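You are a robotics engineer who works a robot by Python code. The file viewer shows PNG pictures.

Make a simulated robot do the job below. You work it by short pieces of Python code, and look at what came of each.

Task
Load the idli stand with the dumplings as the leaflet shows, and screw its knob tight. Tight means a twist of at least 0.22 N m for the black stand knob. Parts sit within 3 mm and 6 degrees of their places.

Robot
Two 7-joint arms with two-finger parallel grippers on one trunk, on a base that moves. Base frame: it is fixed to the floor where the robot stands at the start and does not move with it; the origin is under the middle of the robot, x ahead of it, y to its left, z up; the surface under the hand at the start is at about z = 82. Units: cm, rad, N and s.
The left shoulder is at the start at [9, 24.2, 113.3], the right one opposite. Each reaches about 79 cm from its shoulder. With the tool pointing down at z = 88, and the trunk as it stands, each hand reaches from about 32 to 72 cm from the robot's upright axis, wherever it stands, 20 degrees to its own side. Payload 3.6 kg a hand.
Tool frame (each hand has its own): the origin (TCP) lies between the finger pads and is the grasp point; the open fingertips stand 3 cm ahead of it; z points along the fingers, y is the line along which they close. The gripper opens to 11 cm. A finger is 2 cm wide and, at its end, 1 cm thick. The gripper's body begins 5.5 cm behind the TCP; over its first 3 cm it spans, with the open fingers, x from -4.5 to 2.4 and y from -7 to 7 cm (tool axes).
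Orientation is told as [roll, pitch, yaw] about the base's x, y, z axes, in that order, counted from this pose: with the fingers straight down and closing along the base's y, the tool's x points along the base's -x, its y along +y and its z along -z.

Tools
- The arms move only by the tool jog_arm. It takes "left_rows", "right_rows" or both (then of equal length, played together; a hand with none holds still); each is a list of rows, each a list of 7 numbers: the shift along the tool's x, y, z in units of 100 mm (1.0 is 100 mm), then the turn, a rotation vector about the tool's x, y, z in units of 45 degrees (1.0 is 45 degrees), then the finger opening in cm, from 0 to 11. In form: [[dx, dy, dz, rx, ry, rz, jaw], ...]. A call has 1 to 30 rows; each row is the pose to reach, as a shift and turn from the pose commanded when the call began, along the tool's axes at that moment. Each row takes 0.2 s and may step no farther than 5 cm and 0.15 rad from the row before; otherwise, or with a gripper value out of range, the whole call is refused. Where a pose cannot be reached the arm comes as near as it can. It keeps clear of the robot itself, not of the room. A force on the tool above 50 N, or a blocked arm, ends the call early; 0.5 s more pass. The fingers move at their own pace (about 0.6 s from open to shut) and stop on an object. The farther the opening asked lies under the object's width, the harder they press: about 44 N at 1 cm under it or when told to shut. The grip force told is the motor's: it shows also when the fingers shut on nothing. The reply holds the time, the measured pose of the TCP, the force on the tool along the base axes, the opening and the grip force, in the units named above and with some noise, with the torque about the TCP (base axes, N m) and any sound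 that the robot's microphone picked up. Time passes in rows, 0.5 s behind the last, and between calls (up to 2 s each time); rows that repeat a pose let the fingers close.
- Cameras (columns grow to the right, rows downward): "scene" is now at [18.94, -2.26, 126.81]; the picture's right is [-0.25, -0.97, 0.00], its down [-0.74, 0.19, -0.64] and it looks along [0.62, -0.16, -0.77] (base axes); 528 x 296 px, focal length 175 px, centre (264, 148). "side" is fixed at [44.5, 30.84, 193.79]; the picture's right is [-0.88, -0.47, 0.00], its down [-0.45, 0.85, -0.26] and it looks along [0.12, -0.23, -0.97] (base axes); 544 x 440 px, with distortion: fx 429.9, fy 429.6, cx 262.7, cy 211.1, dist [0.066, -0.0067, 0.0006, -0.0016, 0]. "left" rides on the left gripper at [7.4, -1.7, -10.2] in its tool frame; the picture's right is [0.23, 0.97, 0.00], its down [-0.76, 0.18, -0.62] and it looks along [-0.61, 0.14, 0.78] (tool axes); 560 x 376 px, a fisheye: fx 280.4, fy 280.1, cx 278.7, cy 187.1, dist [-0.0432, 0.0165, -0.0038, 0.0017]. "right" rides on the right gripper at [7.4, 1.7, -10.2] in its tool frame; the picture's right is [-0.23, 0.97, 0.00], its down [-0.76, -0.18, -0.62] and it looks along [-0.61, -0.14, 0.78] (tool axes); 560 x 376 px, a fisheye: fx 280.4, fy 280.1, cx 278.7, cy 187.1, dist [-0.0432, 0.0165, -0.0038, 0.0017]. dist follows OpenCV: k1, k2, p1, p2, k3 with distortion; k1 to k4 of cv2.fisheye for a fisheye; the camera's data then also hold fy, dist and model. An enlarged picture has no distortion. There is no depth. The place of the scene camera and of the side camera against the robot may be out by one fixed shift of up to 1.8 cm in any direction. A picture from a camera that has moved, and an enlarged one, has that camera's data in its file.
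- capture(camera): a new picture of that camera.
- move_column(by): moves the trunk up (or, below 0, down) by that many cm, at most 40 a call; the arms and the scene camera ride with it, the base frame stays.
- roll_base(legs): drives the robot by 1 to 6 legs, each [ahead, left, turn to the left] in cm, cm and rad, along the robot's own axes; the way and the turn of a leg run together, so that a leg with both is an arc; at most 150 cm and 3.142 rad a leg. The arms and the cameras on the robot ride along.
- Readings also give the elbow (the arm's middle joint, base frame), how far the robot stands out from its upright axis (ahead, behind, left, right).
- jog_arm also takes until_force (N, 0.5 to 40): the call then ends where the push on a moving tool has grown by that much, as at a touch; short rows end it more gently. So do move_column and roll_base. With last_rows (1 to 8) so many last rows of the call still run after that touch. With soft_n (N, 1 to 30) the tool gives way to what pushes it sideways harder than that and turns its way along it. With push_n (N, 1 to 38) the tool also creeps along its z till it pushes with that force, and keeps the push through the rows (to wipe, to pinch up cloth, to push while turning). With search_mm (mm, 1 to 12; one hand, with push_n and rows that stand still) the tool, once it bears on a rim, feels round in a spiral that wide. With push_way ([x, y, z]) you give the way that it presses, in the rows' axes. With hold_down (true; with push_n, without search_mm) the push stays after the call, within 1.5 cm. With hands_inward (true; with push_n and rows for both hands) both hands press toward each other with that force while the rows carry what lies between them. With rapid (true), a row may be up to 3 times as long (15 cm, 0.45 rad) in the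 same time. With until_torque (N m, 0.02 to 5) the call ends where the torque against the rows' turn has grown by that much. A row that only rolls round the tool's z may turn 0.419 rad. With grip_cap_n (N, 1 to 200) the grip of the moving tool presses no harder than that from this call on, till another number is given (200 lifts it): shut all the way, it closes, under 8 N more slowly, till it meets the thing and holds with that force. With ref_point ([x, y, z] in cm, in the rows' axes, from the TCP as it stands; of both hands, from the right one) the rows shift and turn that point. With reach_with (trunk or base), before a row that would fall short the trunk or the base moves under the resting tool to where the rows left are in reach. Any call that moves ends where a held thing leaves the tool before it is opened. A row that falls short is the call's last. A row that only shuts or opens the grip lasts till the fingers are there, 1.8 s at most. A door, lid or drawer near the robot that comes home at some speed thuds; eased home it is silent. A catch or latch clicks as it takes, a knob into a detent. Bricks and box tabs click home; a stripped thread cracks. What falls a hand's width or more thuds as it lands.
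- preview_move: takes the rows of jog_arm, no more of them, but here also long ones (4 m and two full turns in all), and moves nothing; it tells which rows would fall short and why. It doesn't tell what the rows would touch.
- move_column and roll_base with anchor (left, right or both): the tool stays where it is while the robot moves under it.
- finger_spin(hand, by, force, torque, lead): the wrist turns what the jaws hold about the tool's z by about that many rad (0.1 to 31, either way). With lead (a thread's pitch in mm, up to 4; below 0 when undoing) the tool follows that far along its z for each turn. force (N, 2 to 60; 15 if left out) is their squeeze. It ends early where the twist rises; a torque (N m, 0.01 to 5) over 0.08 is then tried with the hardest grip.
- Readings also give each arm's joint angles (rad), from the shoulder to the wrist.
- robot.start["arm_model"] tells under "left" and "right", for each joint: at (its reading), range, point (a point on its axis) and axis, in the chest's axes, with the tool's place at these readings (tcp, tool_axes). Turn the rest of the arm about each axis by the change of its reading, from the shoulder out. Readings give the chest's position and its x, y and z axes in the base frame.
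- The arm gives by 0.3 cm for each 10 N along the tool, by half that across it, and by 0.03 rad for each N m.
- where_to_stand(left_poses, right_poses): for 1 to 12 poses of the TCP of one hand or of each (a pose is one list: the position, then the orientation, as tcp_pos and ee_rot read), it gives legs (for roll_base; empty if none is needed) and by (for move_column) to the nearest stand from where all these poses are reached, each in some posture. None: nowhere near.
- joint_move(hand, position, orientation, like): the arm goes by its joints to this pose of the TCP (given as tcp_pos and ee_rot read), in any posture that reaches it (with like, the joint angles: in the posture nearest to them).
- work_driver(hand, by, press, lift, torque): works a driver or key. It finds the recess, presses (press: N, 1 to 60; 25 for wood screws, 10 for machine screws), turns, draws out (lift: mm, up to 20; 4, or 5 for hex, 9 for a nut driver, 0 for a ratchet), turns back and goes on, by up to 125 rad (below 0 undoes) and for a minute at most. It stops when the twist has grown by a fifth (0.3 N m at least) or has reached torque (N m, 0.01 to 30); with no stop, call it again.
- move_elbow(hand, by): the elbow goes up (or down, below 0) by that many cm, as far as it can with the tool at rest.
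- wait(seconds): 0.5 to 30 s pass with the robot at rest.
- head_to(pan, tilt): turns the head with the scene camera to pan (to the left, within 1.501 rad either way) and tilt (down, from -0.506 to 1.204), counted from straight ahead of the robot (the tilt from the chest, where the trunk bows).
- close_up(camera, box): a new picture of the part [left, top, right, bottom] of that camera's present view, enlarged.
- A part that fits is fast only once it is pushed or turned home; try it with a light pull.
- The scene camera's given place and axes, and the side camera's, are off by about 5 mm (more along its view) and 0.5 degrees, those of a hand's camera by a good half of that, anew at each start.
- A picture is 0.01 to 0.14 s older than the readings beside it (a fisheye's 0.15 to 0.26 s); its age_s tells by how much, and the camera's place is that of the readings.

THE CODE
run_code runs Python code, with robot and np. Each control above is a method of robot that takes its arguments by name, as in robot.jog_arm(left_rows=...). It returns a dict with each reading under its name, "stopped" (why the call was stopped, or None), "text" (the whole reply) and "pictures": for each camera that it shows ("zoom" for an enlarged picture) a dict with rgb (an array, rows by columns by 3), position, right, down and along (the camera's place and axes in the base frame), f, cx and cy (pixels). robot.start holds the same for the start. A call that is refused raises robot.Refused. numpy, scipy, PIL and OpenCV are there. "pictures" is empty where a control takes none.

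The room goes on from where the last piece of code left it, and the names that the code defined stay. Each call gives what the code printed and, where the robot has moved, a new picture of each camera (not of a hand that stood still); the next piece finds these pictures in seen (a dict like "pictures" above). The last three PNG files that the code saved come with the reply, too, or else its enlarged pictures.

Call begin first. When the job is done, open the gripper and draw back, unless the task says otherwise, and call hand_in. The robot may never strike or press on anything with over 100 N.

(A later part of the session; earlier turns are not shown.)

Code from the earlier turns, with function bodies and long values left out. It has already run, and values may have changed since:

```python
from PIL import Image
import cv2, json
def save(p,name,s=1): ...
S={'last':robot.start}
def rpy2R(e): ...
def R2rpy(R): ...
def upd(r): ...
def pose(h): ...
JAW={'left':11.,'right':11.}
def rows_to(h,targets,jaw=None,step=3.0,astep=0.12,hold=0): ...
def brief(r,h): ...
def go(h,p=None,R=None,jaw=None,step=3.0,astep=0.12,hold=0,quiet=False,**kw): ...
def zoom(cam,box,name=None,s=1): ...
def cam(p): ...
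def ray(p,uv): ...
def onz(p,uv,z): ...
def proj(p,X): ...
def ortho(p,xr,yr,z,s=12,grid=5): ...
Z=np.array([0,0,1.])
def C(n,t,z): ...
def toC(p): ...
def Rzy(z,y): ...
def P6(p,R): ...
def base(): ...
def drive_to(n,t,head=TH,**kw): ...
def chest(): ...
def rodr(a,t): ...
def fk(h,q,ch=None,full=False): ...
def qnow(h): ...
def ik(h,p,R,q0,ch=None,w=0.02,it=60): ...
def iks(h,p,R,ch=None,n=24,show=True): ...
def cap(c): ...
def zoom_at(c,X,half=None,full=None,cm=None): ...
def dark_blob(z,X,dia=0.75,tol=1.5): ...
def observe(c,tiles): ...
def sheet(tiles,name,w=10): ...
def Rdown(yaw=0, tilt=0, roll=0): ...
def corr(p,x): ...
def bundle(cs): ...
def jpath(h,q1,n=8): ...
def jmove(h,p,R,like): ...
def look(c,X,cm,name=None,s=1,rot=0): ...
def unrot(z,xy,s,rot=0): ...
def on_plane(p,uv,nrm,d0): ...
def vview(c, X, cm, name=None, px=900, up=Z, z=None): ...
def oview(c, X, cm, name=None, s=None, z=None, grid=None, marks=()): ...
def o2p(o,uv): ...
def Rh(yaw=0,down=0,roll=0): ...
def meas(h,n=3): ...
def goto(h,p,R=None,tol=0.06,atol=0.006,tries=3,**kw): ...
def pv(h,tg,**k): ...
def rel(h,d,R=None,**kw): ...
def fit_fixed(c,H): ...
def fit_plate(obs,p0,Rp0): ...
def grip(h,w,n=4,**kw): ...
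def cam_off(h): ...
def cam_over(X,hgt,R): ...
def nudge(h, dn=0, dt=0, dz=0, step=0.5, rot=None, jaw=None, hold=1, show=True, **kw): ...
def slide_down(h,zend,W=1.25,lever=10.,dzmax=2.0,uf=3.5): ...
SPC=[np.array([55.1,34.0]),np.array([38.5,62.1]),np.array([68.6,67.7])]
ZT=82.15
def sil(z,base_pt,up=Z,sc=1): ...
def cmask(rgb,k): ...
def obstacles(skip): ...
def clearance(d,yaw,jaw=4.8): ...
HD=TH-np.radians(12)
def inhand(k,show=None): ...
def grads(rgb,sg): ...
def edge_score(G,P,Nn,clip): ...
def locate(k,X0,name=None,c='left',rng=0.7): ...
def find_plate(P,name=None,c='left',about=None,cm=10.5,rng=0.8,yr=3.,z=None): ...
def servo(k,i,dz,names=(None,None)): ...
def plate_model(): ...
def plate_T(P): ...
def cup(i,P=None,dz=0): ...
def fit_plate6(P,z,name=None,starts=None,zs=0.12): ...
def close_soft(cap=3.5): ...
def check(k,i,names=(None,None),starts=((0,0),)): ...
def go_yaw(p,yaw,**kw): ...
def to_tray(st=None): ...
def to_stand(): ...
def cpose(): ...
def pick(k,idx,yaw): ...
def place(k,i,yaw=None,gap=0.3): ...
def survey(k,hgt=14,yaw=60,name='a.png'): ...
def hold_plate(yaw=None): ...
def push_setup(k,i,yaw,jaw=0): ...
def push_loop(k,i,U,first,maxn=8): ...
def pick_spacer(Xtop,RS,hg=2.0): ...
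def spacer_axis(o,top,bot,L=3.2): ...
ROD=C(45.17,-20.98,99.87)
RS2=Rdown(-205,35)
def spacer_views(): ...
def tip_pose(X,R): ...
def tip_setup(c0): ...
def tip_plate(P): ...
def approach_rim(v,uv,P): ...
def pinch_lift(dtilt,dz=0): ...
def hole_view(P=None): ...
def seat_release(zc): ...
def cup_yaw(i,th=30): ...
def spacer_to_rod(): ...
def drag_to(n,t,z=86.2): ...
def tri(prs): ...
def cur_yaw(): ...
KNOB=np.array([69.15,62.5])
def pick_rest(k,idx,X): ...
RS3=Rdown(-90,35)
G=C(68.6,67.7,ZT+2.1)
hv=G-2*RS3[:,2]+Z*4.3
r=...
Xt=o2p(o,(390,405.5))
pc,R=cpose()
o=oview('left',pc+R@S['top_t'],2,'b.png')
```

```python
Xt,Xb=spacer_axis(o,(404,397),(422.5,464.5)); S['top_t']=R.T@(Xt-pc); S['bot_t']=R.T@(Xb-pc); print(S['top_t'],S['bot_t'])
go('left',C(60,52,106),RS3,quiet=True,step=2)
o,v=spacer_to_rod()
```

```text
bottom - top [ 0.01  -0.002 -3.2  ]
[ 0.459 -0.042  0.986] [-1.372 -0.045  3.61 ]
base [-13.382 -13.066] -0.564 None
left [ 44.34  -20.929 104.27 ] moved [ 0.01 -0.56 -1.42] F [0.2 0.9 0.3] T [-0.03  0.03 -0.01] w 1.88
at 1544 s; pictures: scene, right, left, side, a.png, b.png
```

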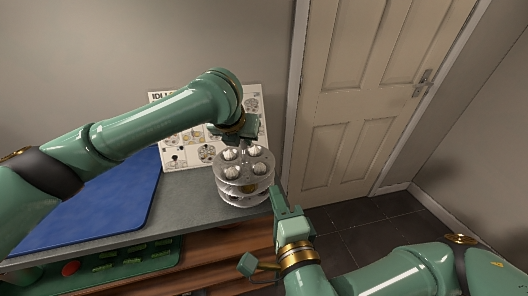

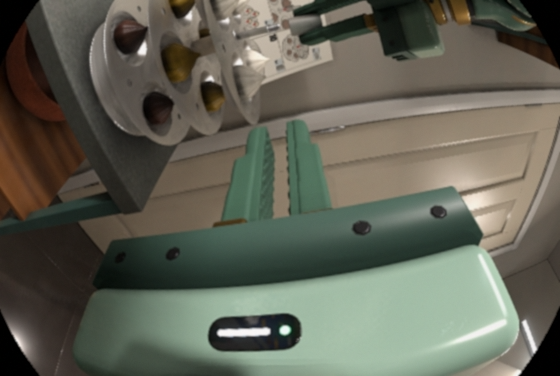

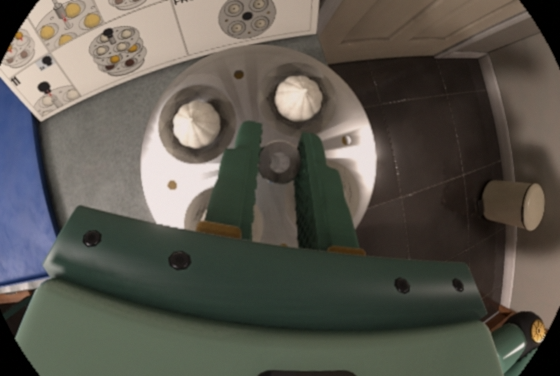

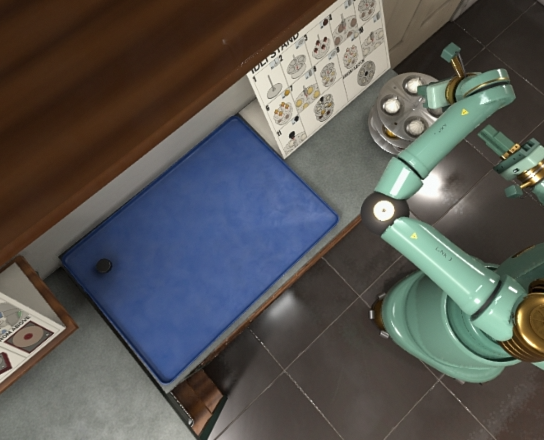

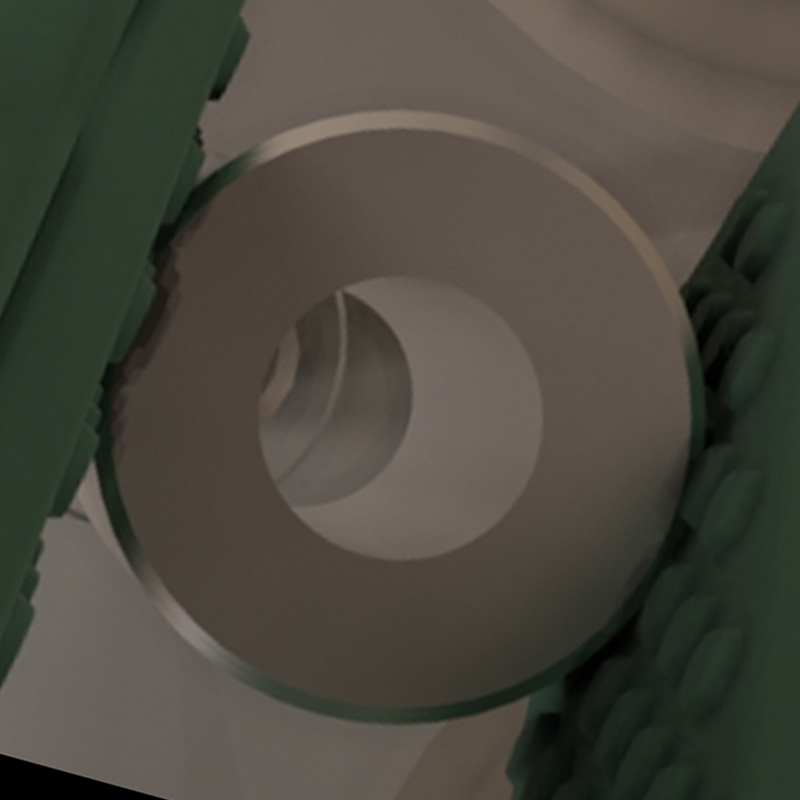

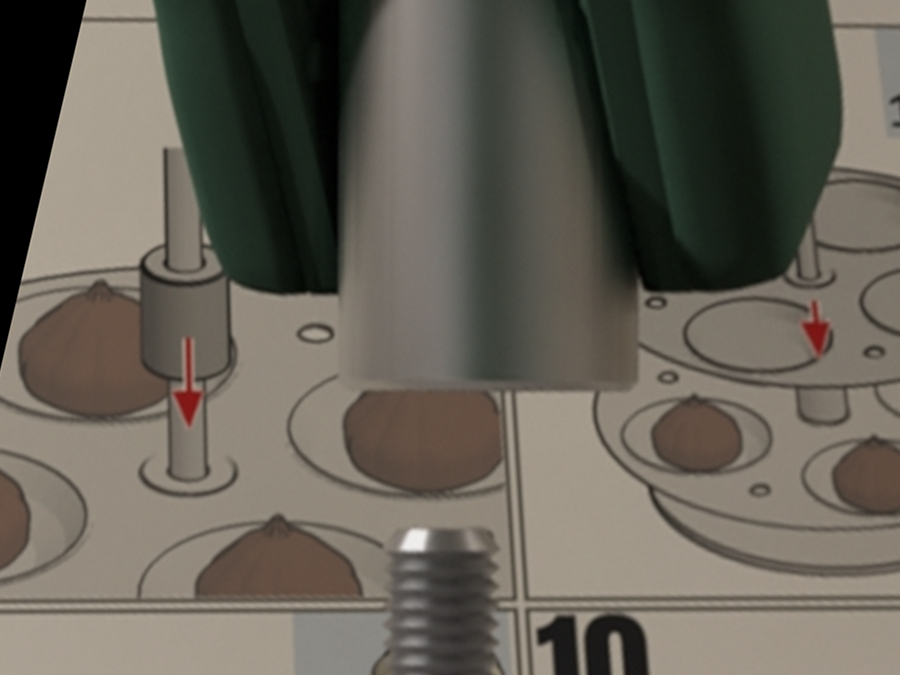

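```python
nudge('left',0.16,0.30,-0.55,step=0.15,until_force=3); upd(robot.wait(seconds=0.7)); o,v=spacer_views()
```

```text
left [ 44.523 -20.609 103.62 ] moved [ 0.18  0.32 -0.66] F [-0.3  0.6 -0.4] T [-0.04  0.04 -0.02] w 1.88
at 1546 s; pictures: scene, left, side, a.png, b.png
```

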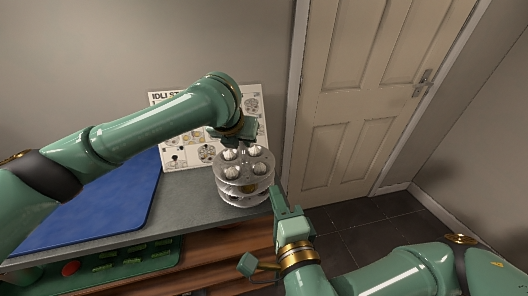

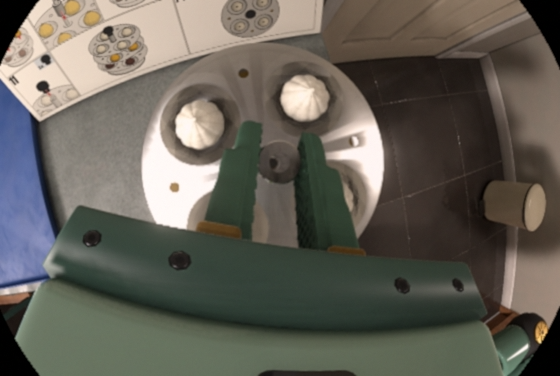

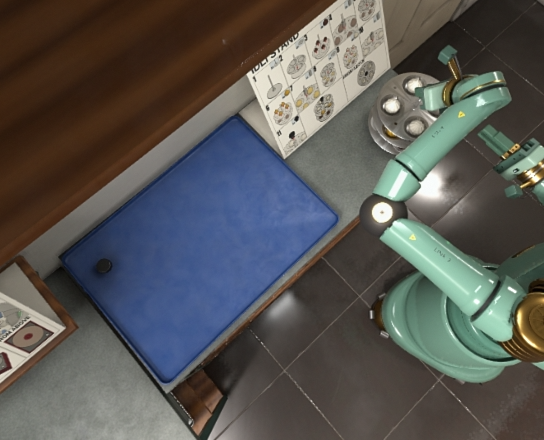

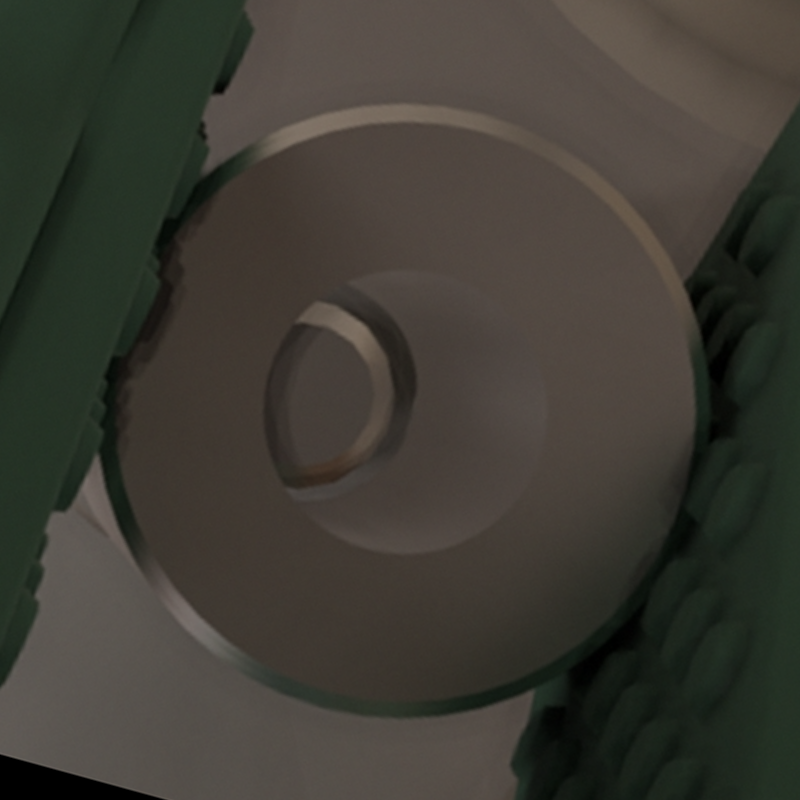

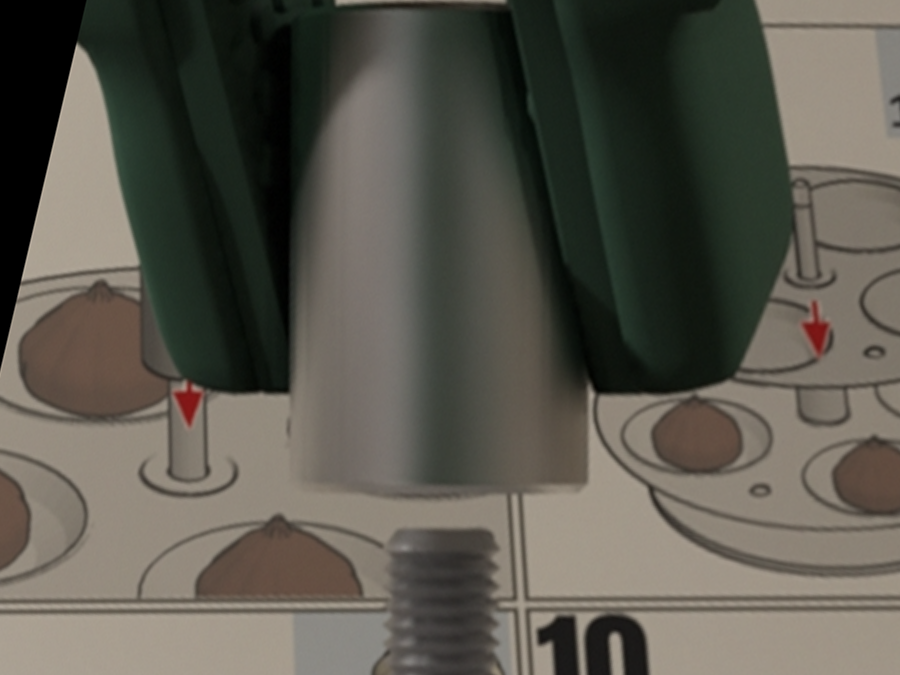

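```python
r=nudge('left',-0.02,0,-1.0,step=0.1,until_force=3)
if not r['stopped']:
    print(slide_down('left',99.1,lever=0,dzmax=1.2))
upd(robot.wait(seconds=0.5)); v=vview('right',ROD-Z*2.5,4.5,'b.png')
```

```text
left [ 44.504 -20.584 102.78 ] moved [-0.03  0.02 -0.85] F [1.2 0.3 0.2] T [-0.05 -0.05 -0.02] w 1.88  
left [ 44.575 -20.696 102.14 ] moved [ 0.07 -0.11 -0.64] F [ 0.3 -0.1  0.2] T [ 0.03 -0.01  0.01] w 1.88 stopped in row 6 (left hand): the force on the tool changed by as much as was asked; the commanded pose now lies on the row's line, as far along as the tool got 
True
at 1552 s; pictures: scene, left, side, b.png
```

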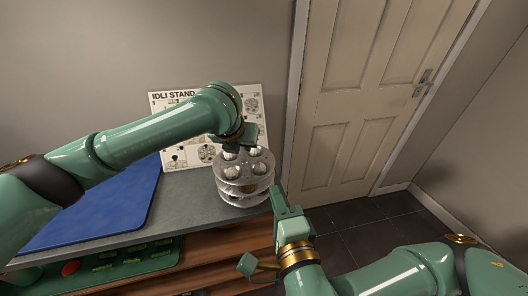

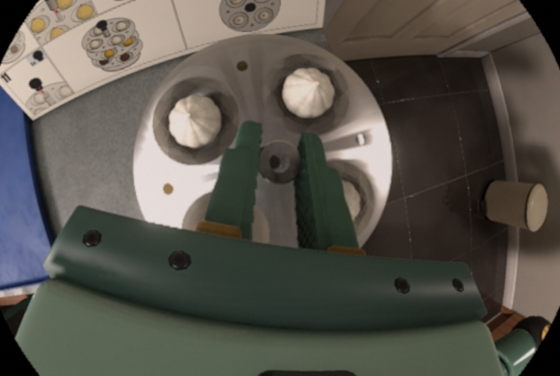

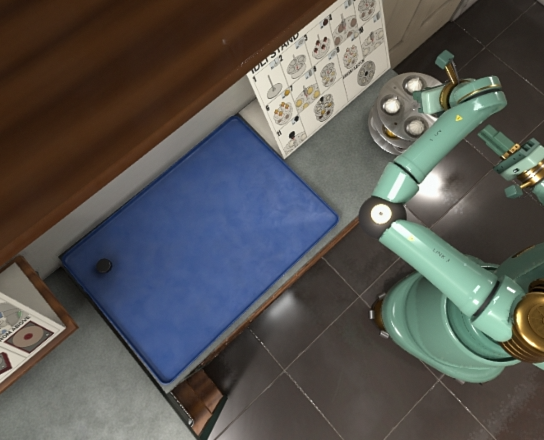

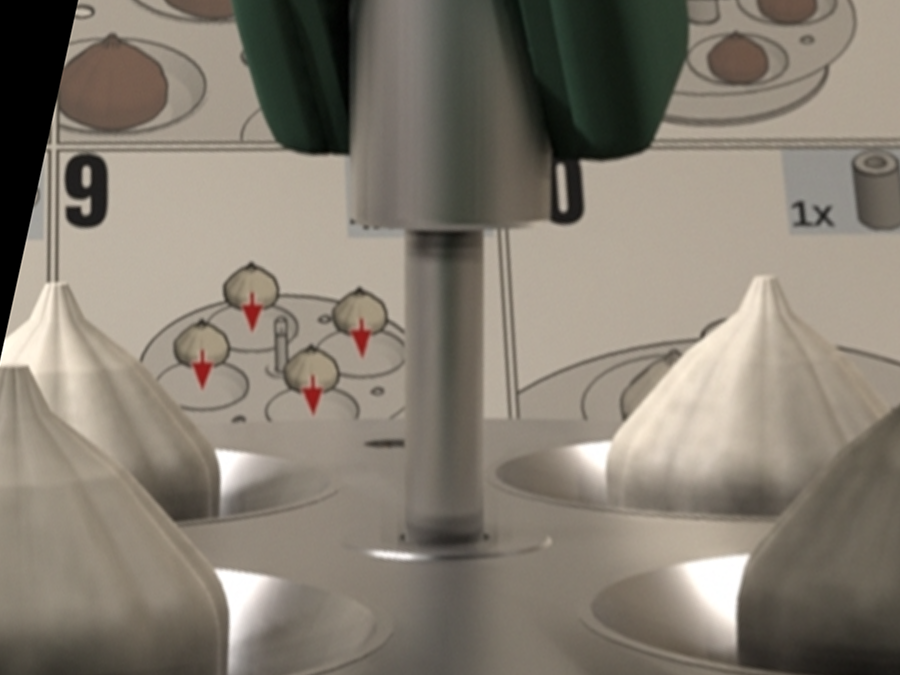

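```python
nudge('left',0,0.06,-0.3,step=0.1,until_force=3.5)
print(slide_down('left',99.3,lever=0,dzmax=1.0))
upd(robot.wait(seconds=0.5)); v=vview('right',ROD-Z*2.5,4.5,'b.png')
```

```text
left [ 44.441 -20.617 101.9  ] moved [-0.14  0.09 -0.27] F [-0.2  0.7  0.5] T [ 0.01  0.03 -0.01] w 1.88  
left [ 44.422 -20.624 101.05 ] moved [-0.03 -0.01 -0.85] F [ 1.6 -2.1  0.7] T [-0.03 -0.02 -0.04] w 1.88  
left [ 44.456 -20.601 100.01 ] moved [ 0.03  0.02 -1.02] F [0.1 0.4 0.3] T [-0.05 -0.02 -0.01] w 1.88  
left [ 44.541 -20.719  99.3  ] moved [ 0.08 -0.11 -0.72] F [ 0.4 -0.6 -0.5] T [0.01 0.   0.04] w 1.88  
left [ 44.541 -20.719  99.33 ] moved [ 0.01 -0.   -0.01] F [-0.5  0.4  0.1] T [-0.02  0.   -0.02] w 1.88  
False
at 1563 s; pictures: scene, left, side, b.png
```

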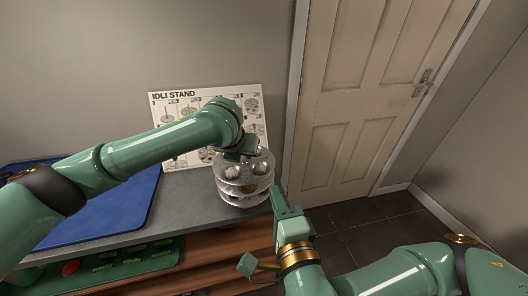

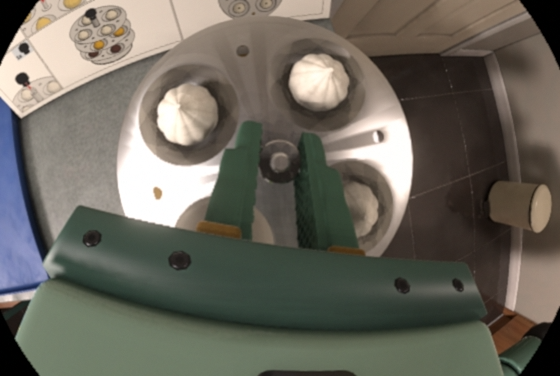

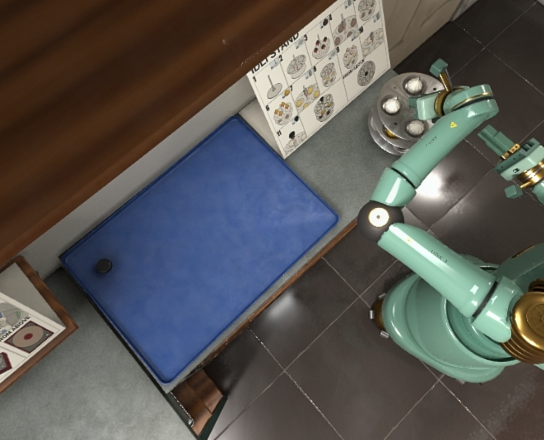

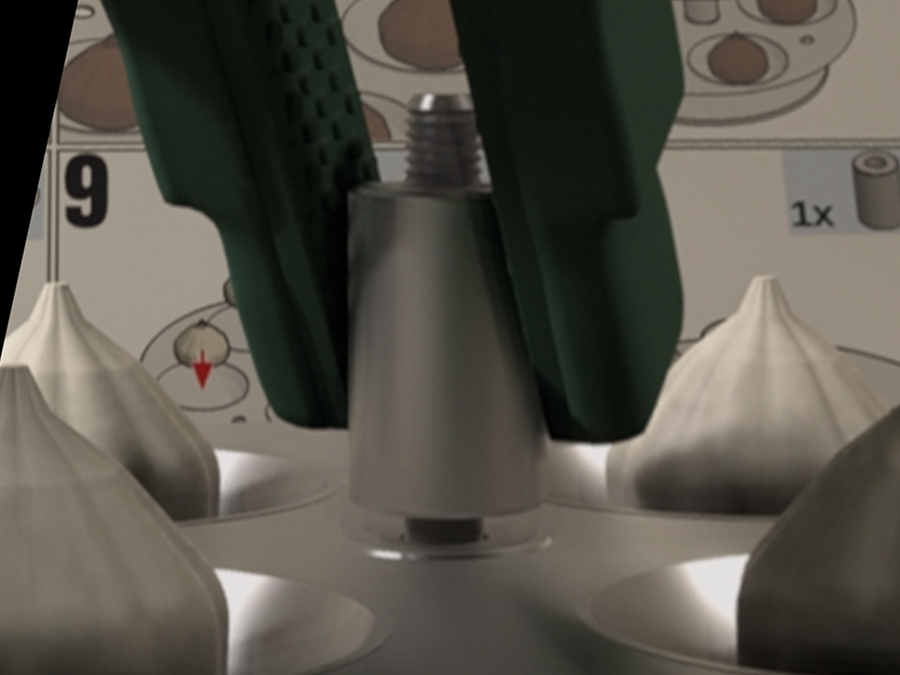

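```python
r=nudge('left',0,0.02,-0.6,step=0.05,until_force=2.5); meas('left',1); print(toC(S['F']))
v=vview('right',ROD-Z*2.5,4.5,'a.png')
grip('left',2.8,6); nudge('left',0,0,4,step=0.4,until_force=3); nudge('left',0,0,6,step=1.5)
upd(robot.wait(seconds=0.5)); v=vview('right',ROD-Z*2.2,4.0,'b.png')
```

```text
left [ 44.607 -20.696  98.99 ] moved [ 0.07  0.02 -0.34] F [-0.2 -0.6 -1. ] T [-0.03  0.01  0.  ] w 1.88 stopped in row 10 (left hand): the force on the tool changed by as much as was asked; the commanded pose now lies on the row's line, as far along as the tool got 
[ 0.335 -0.942  1.3  ]
left pos [34.98, -34.37, 98.89] rot [-0.005, 0.606, 2.358] F [-0.1, 0.6, 0.1] T [-0.02, -0.01, -0.04] w 2.8 gf 0.1 stop None
    left joints allow a turn about the tool's z of: [1.396, -5.236]
left [ 44.362 -20.603 103.07 ] moved [-0.12  0.04  4.18] F [ 0.1 -0.2 -0.2] T [-0.    0.01  0.01] w 2.8  
left [ 44.163 -20.641 108.81 ] moved [-0.2  -0.04  5.74] F [ 1.6 -0.2 -0.3] T [-0.    0.01  0.01] w 2.8  
at 1572 s; pictures: scene, left, side, a.png, b.png
```

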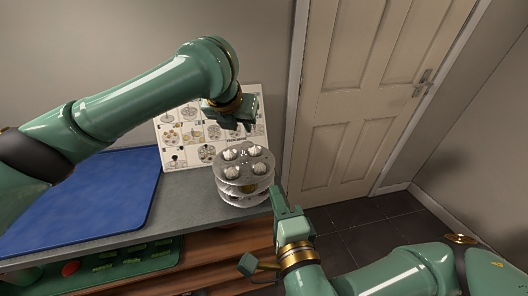

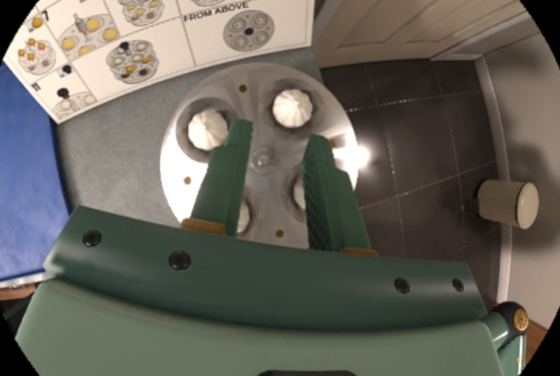

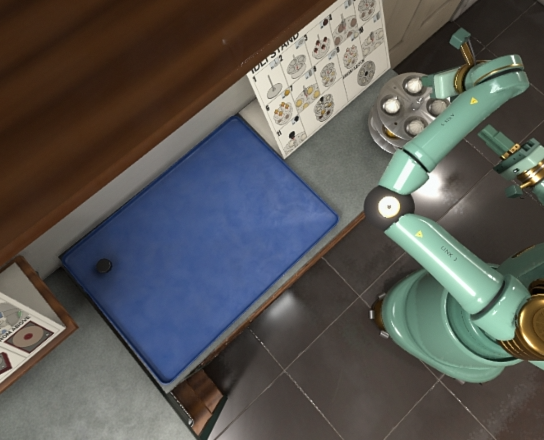

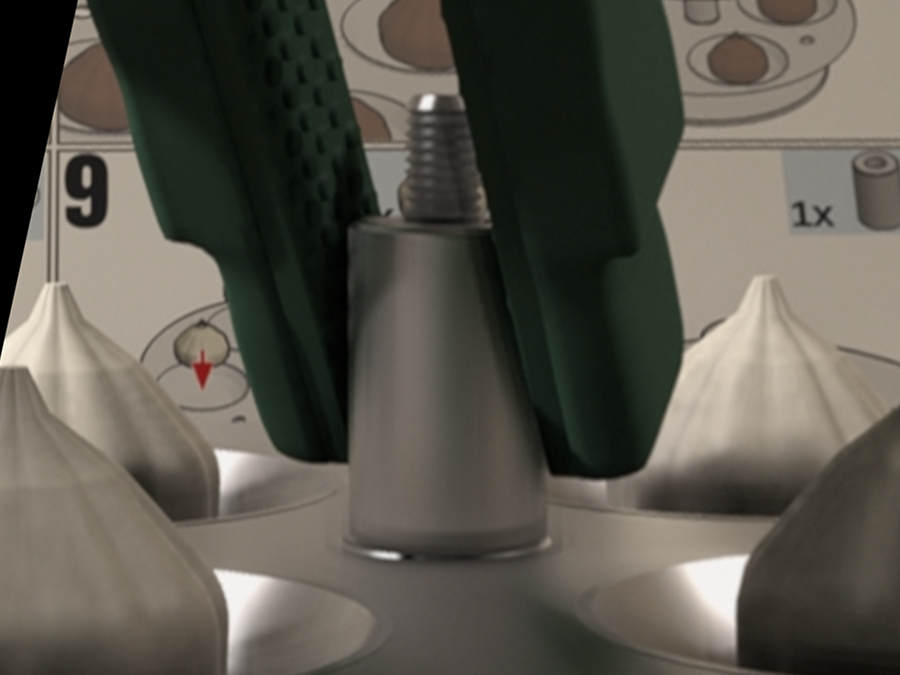

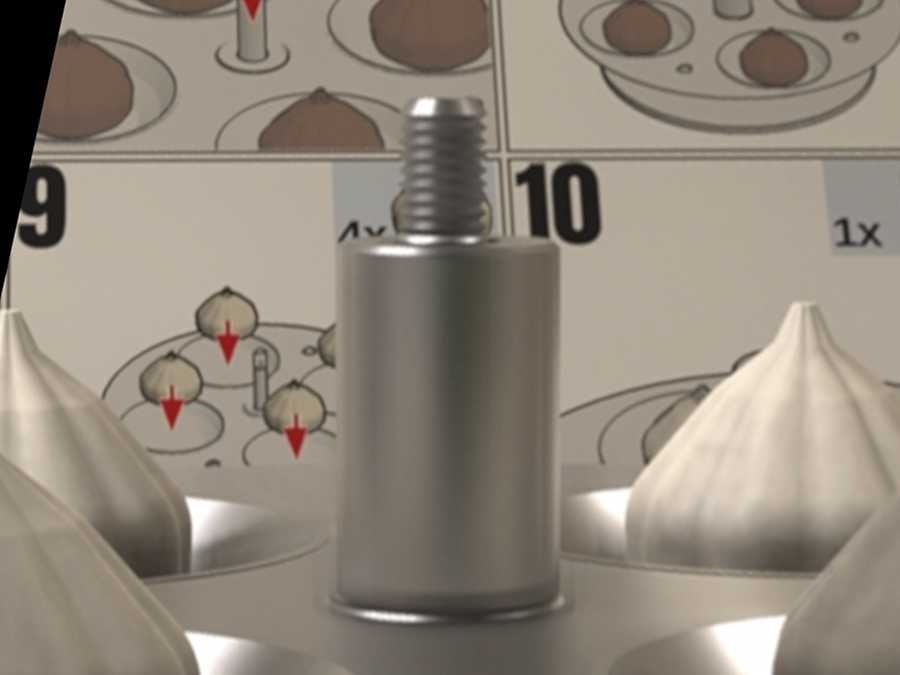

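```python
go('left',C(42,-8,112),RS2,quiet=True)
pv('right',[(C(24,-27,88),Rh(0,0))])
r=go('right',C(24,-27,88),Rh(0,0),step=2,until_force=5); upd(robot.wait(seconds=0.5))
v=vview('right',C(45.17,-21,86),12,'a.png',px=1200); VB=v; print(toC(v['position']))
```

```text
4 every row is in reach
right pos [13.44, -33.54, 88.13] rot [1.57, -0.001, -1.915] F [-0.3, 0.9, -0.9] T [-0.01, -0.01, 0.0] w 0.95 gf 0.1 stop None
    right joints allow a turn about the tool's z of: [6.283, -1.571]
[ 13.109 -19.708  89.753]
at 1579 s; pictures: scene, right, left, side, a.png
```

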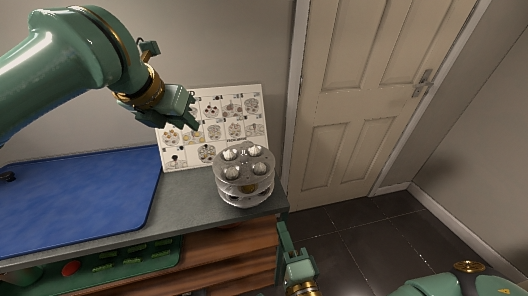

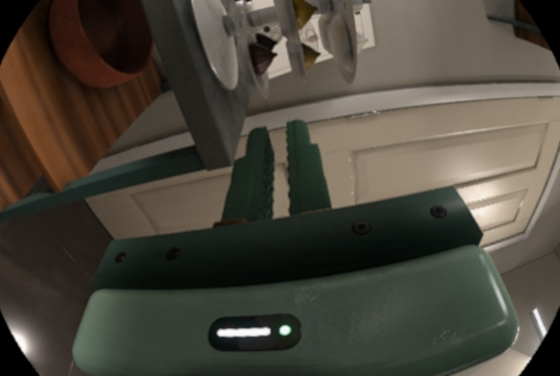

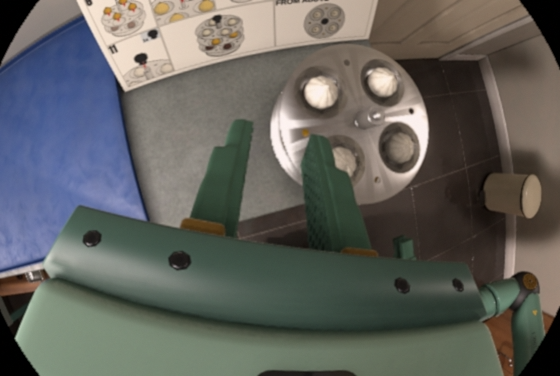

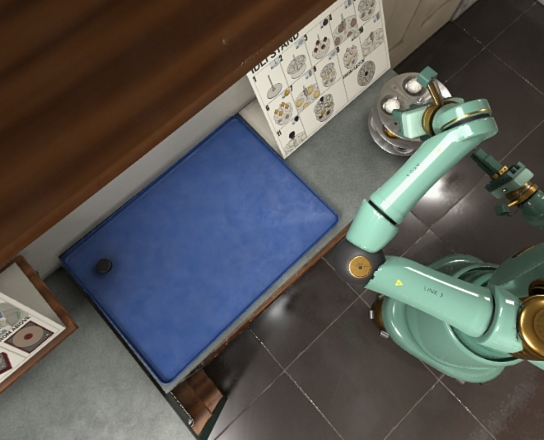

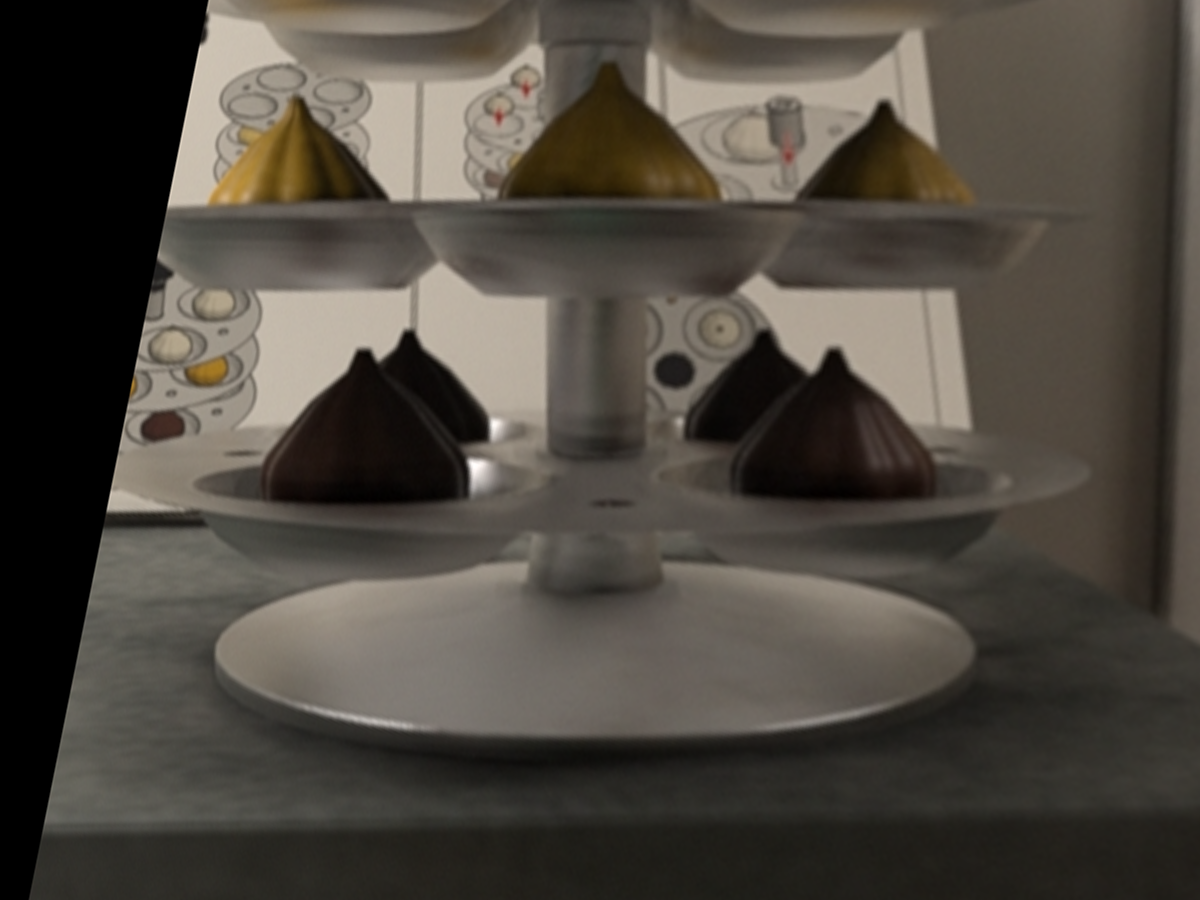

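```python
go('left',C(42,-8,112),Rdown(-180),quiet=True)
to_tray((-2,36,HD))
K=C(KNOB[0],KNOB[1],ZT+3.1)
pv('left',[(C(62,55,102),Rdown(30)),(K+Z*10,Rdown(90)),(K+Z*1,Rdown(90)),(K+Z*1,Rdown(0))])
go_yaw(C(62,55,102),30,jaw=5.5); go_yaw(K+Z*10,90); r=go('left',K+Z*4.5,Rdown(90),step=1,until_force=4); upd(robot.wait(seconds=0.7))
o=oview('left',K,2.5,'b.png',grid=1); print(toC(cpose()[0]))
```

```text
base [-2.44  35.828] -0.561 None
11 every row is in reach
left pos [86.27, 35.59, 89.63] rot [0.001, 0.002, 1.228] F [0.3, 0.0, 0.3] T [-0.01, 0.01, 0.03] w 5.47 gf 0.0 stop None
    left joints allow a turn about the tool's z of: [5.411, -0.698]
[69.49  62.613 89.612]
at 1600 s; pictures: scene, right, left, side, b.png
```

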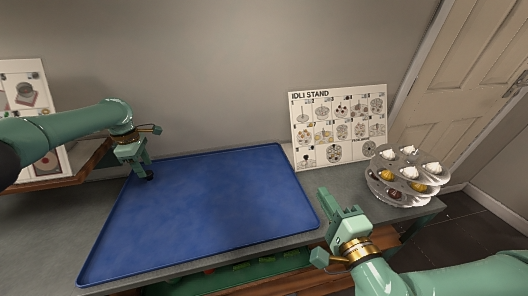

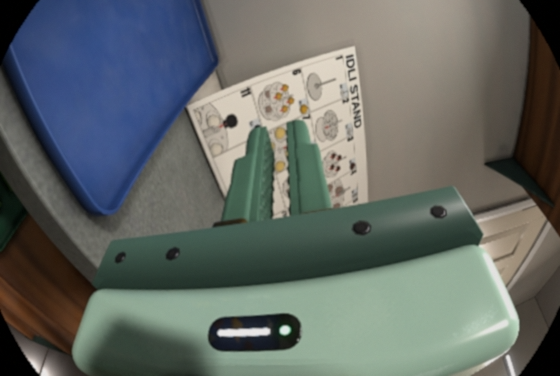

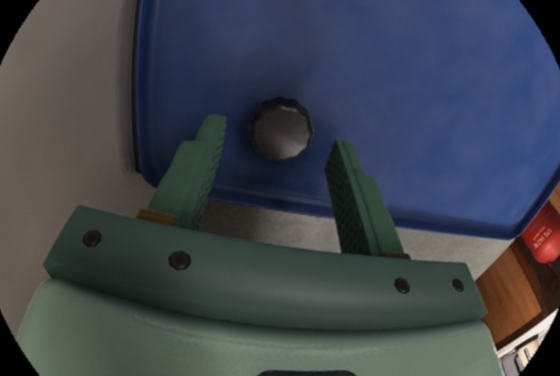

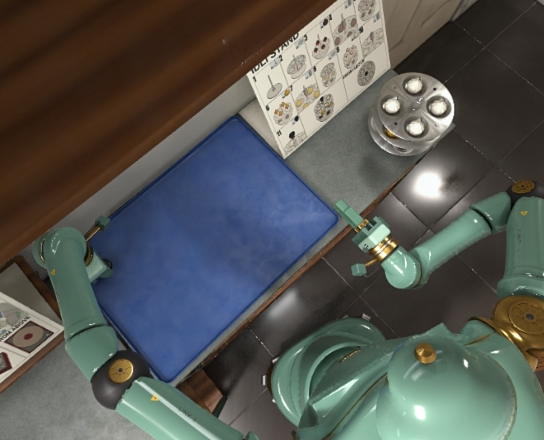

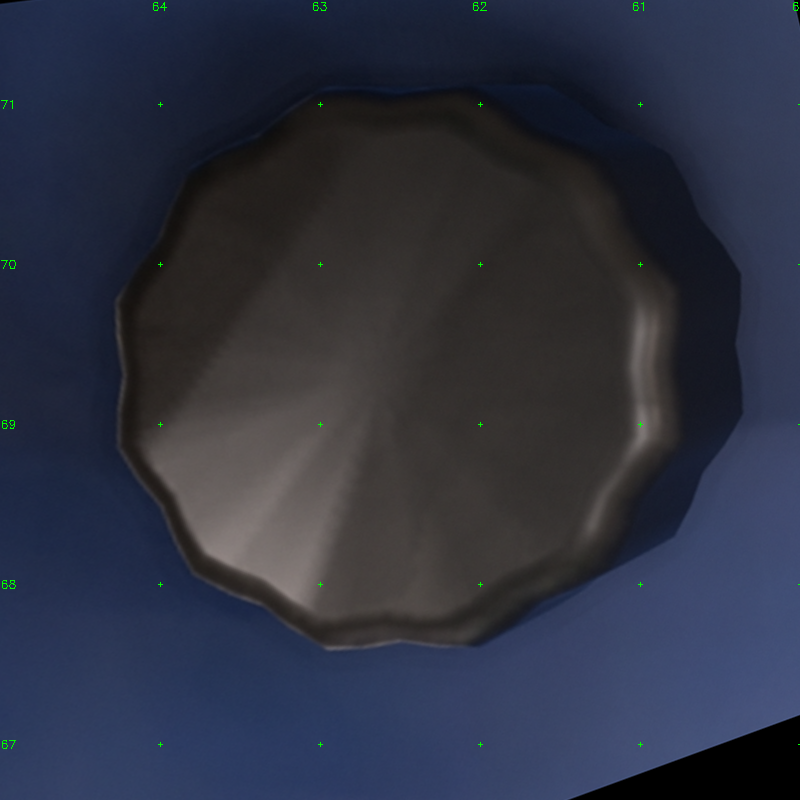

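```python
K1=o2p(o,(397,368)); pc1,R1=cpose(); print('yaw90',toC(K1),'in tool',R1.T@(K1-pc1))
r=go('left',C(69.3,62.65,89.7),Rdown(0),until_force=4); upd(robot.wait(seconds=0.7))
o=oview('left',K,2.5,'b.png',grid=1); print(toC(cpose()[0]))
```

```text
yaw90 [69.35  62.519 85.25 ] in tool [0.094 0.135 4.362]
left pos [86.53, 35.78, 89.67] rot [-0.004, -0.003, -0.339] F [-0.2, 0.0, 0.6] T [0.0, -0.01, 0.0] w 5.47 gf 0.0 stop None
    left joints allow a turn about the tool's z of: [3.84, -2.269]
[69.298 62.743 89.566]
at 1604 s; pictures: scene, left, side, b.png
```

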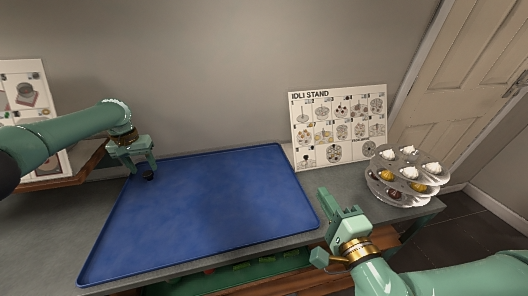

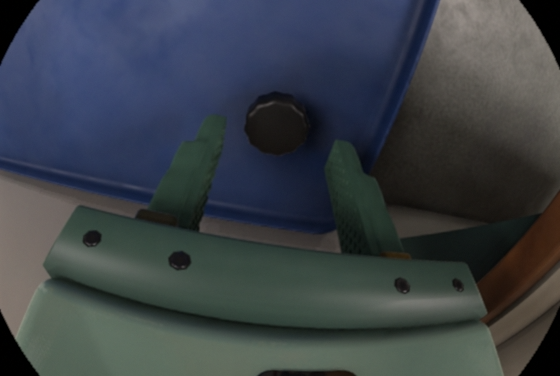

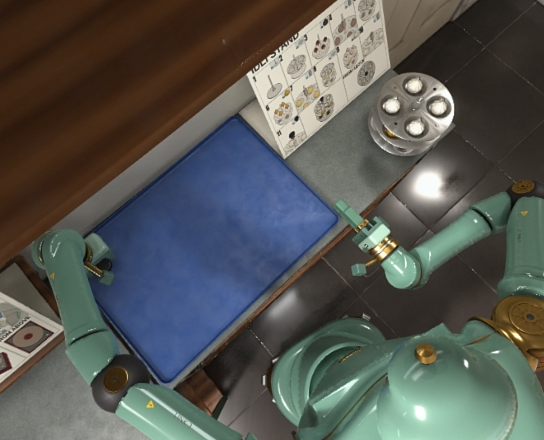

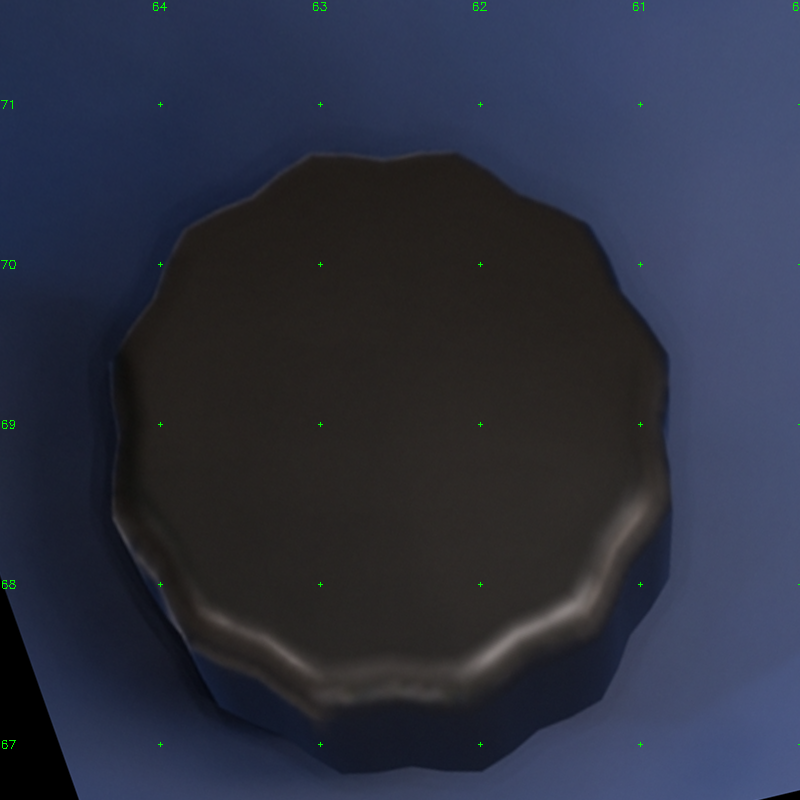

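```python
pc,R=cpose(); e=toC(C(69.2,62.7,0)-(pc+pose('left')[0])/2)
nudge('left',e[0],e[1],-1,jaw=4.6,hold=3)
pc,R=cpose(); r=nudge('left',0,0,86.25-(pc[2]+pose('left')[0][2])/2,step=0.3,until_force=3); assert not r['stopped']
close_soft(6); meas('left',2); print(toC(pose('left')[0]),toC(S['F']))
KT=np.array([0,0,1.0])
def kview(name):
    # picture of the knob's top in tool axes (x down, y right... ) on the plane z_tool=KT[2]
    pc,R=cpose(); z=look('left',pc+R@KT,2.8); s=160; k=800; a=(np.arange(k)-k/2)/s; Y,Xx=np.meshgrid(a,a)
    P=pc+(R@np.stack([-Xx.ravel(),Y.ravel(),np.full(k*k,KT[2])])).T; uv=proj(z,P).reshape(k,k,2).astype('float32')
    im=cv2.remap(np.ascontiguousarray(z['rgb']).astype('uint8'),uv[...,0],uv[...,1],cv2.INTER_CUBIC); im=(255*(im/255.)**0.7).astype('uint8')
    for x in (-1.74,0,1.74):
        u=int(round(k/2+x*s)); im[u,::4]=(0,255,0); im[::4,u]=(0,255,0)
    if name: Image.fromarray(im).save(name)
    return im
i0=kview('a.png')
grip('left',4.6,5)
def roll(deg,jaw,n=None,hold=1,**kw):
    n=n or int(np.ceil(abs(deg)/10)); rows=[[0,0,0,0,0,float(deg/45*i/n),jaw] for i in range(1,n+1)]; rows+=[rows[-1]]*hold
    r=upd(robot.jog_arm(left_rows=rows,**kw)); JAW['left']=jaw; return r
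r=roll(-90,4.6); meas('left',2); print(cur_yaw(),toC(pose('left')[0]),r['left_joint angles'])
i1=kview('b.png')
```

```text
left [69.019 62.632 88.7  ] moved [-0.49 -0.09 -0.97] F [-0.4 -0.1  0.2] T [-0.02 -0.01 -0.02] w 4.6  
left [69.138 62.568 86.17 ] moved [ 0.12 -0.06 -2.53] F [ 0.6  0.  -0.4] T [ 0.01 -0.02 -0.02] w 4.6  
grip 3.5 5.1 [-0.398 -0.672  0.8  ]
[69.163 62.587 86.135] [-0.599 -0.107  0.1  ]
left pos [86.11, 35.79, 86.17] rot [-0.001, 0.0, -0.344] F [0.0, 0.0, -0.1] T [0.01, -0.02, 0.02] w 4.62 gf 0.1 stop None
    left joints allow a turn about the tool's z of: [3.665, -2.443]
90.07380880109122 [69.171 62.696 86.265] [1.679, 0.572, -1.937, 0.613, 2.323, -1.543, 2.251]
at 1615 s; pictures: scene, left, side, a.png, b.png
```

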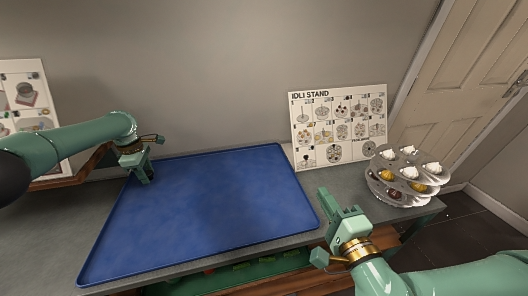

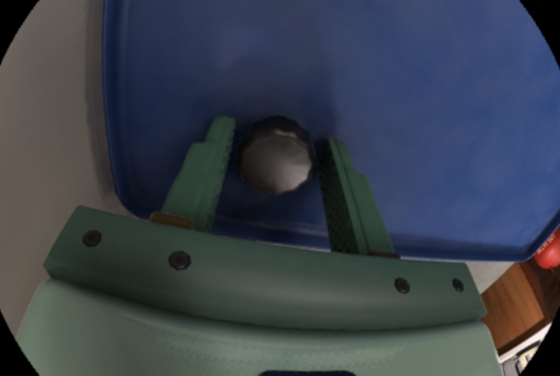

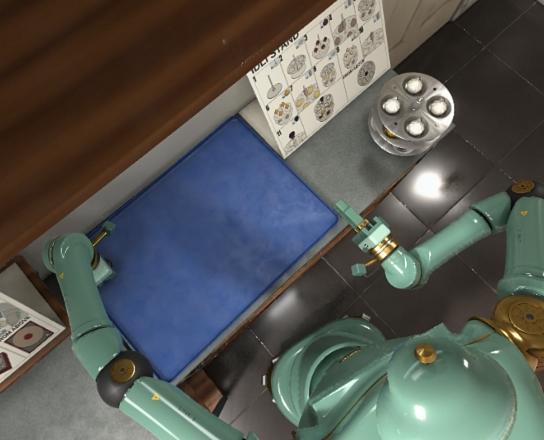

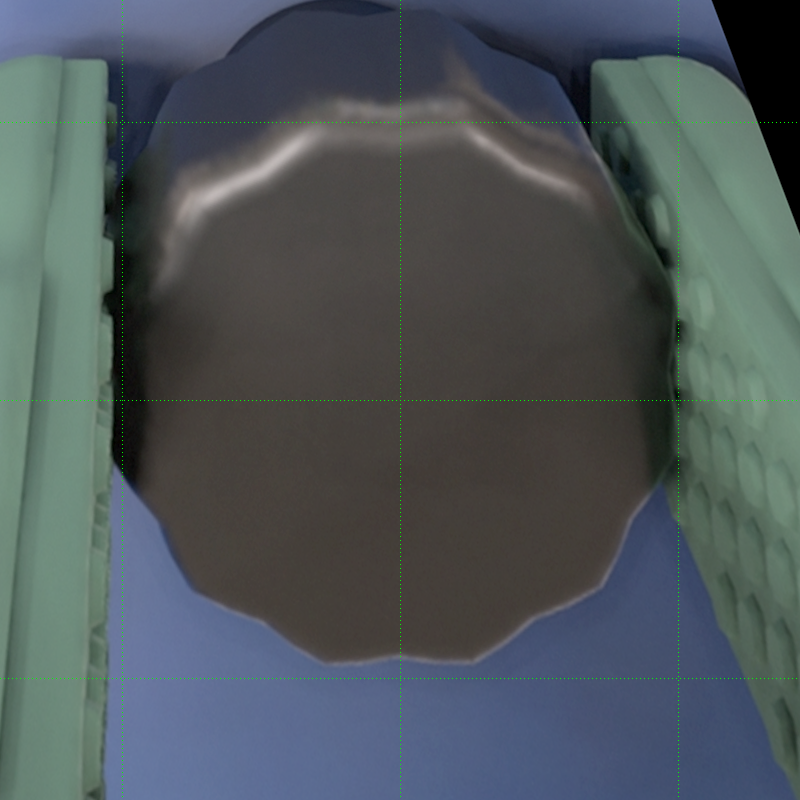

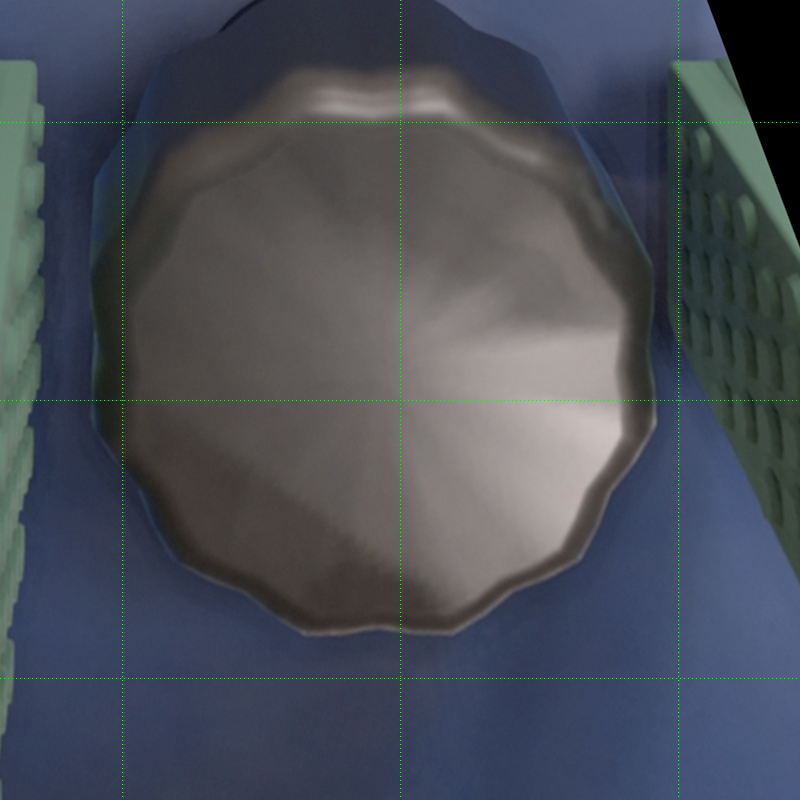

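```python
close_soft(6); i2=kview('a.png'); grip('left',0,4,grip_cap_n=20); meas('left',2); print(toC(pose('left')[0]),toC(S['F']),S['last']['left_grip_width'],S['last']['left_grip_force'])
S['kz']=(pose('left')[0][2]+cpose()[0][2])/2-ZT; print('TCP over knob bottom',S['kz'], toC(pose('left')[1][:,2]))
nudge('left',0,0,3,step=0.5,show=False); nudge('left',-6,-7,12,step=2); upd(robot.wait(seconds=0.5)); i3=kview('b.png'); KNOB=None
```

```text
grip 3.49 8.4 [ 0.477 -0.148 -0.5  ]
left pos [86.12, 35.81, 86.26] rot [-0.004, -0.003, 1.23] F [0.0, 0.3, 0.6] T [0.01, 0.01, 0.02] w 3.47 gf 21.1 stop None
    left joints allow a turn about the tool's z of: [5.236, -0.873]
[69.167 62.62  86.28 ] [ 0.057 -0.457  0.   ] 3.47 21.2
TCP over knob bottom 4.122763757461399 [ 0.004  0.003 -1.   ]
left [ 63.302  55.702 101.3  ] moved [-5.8  -6.81 12.11] F [ 0.   0.  -0.7] T [-0.03 -0.    0.01] w 3.47
at 1624 s; pictures: scene, left, side, a.png, b.png
```

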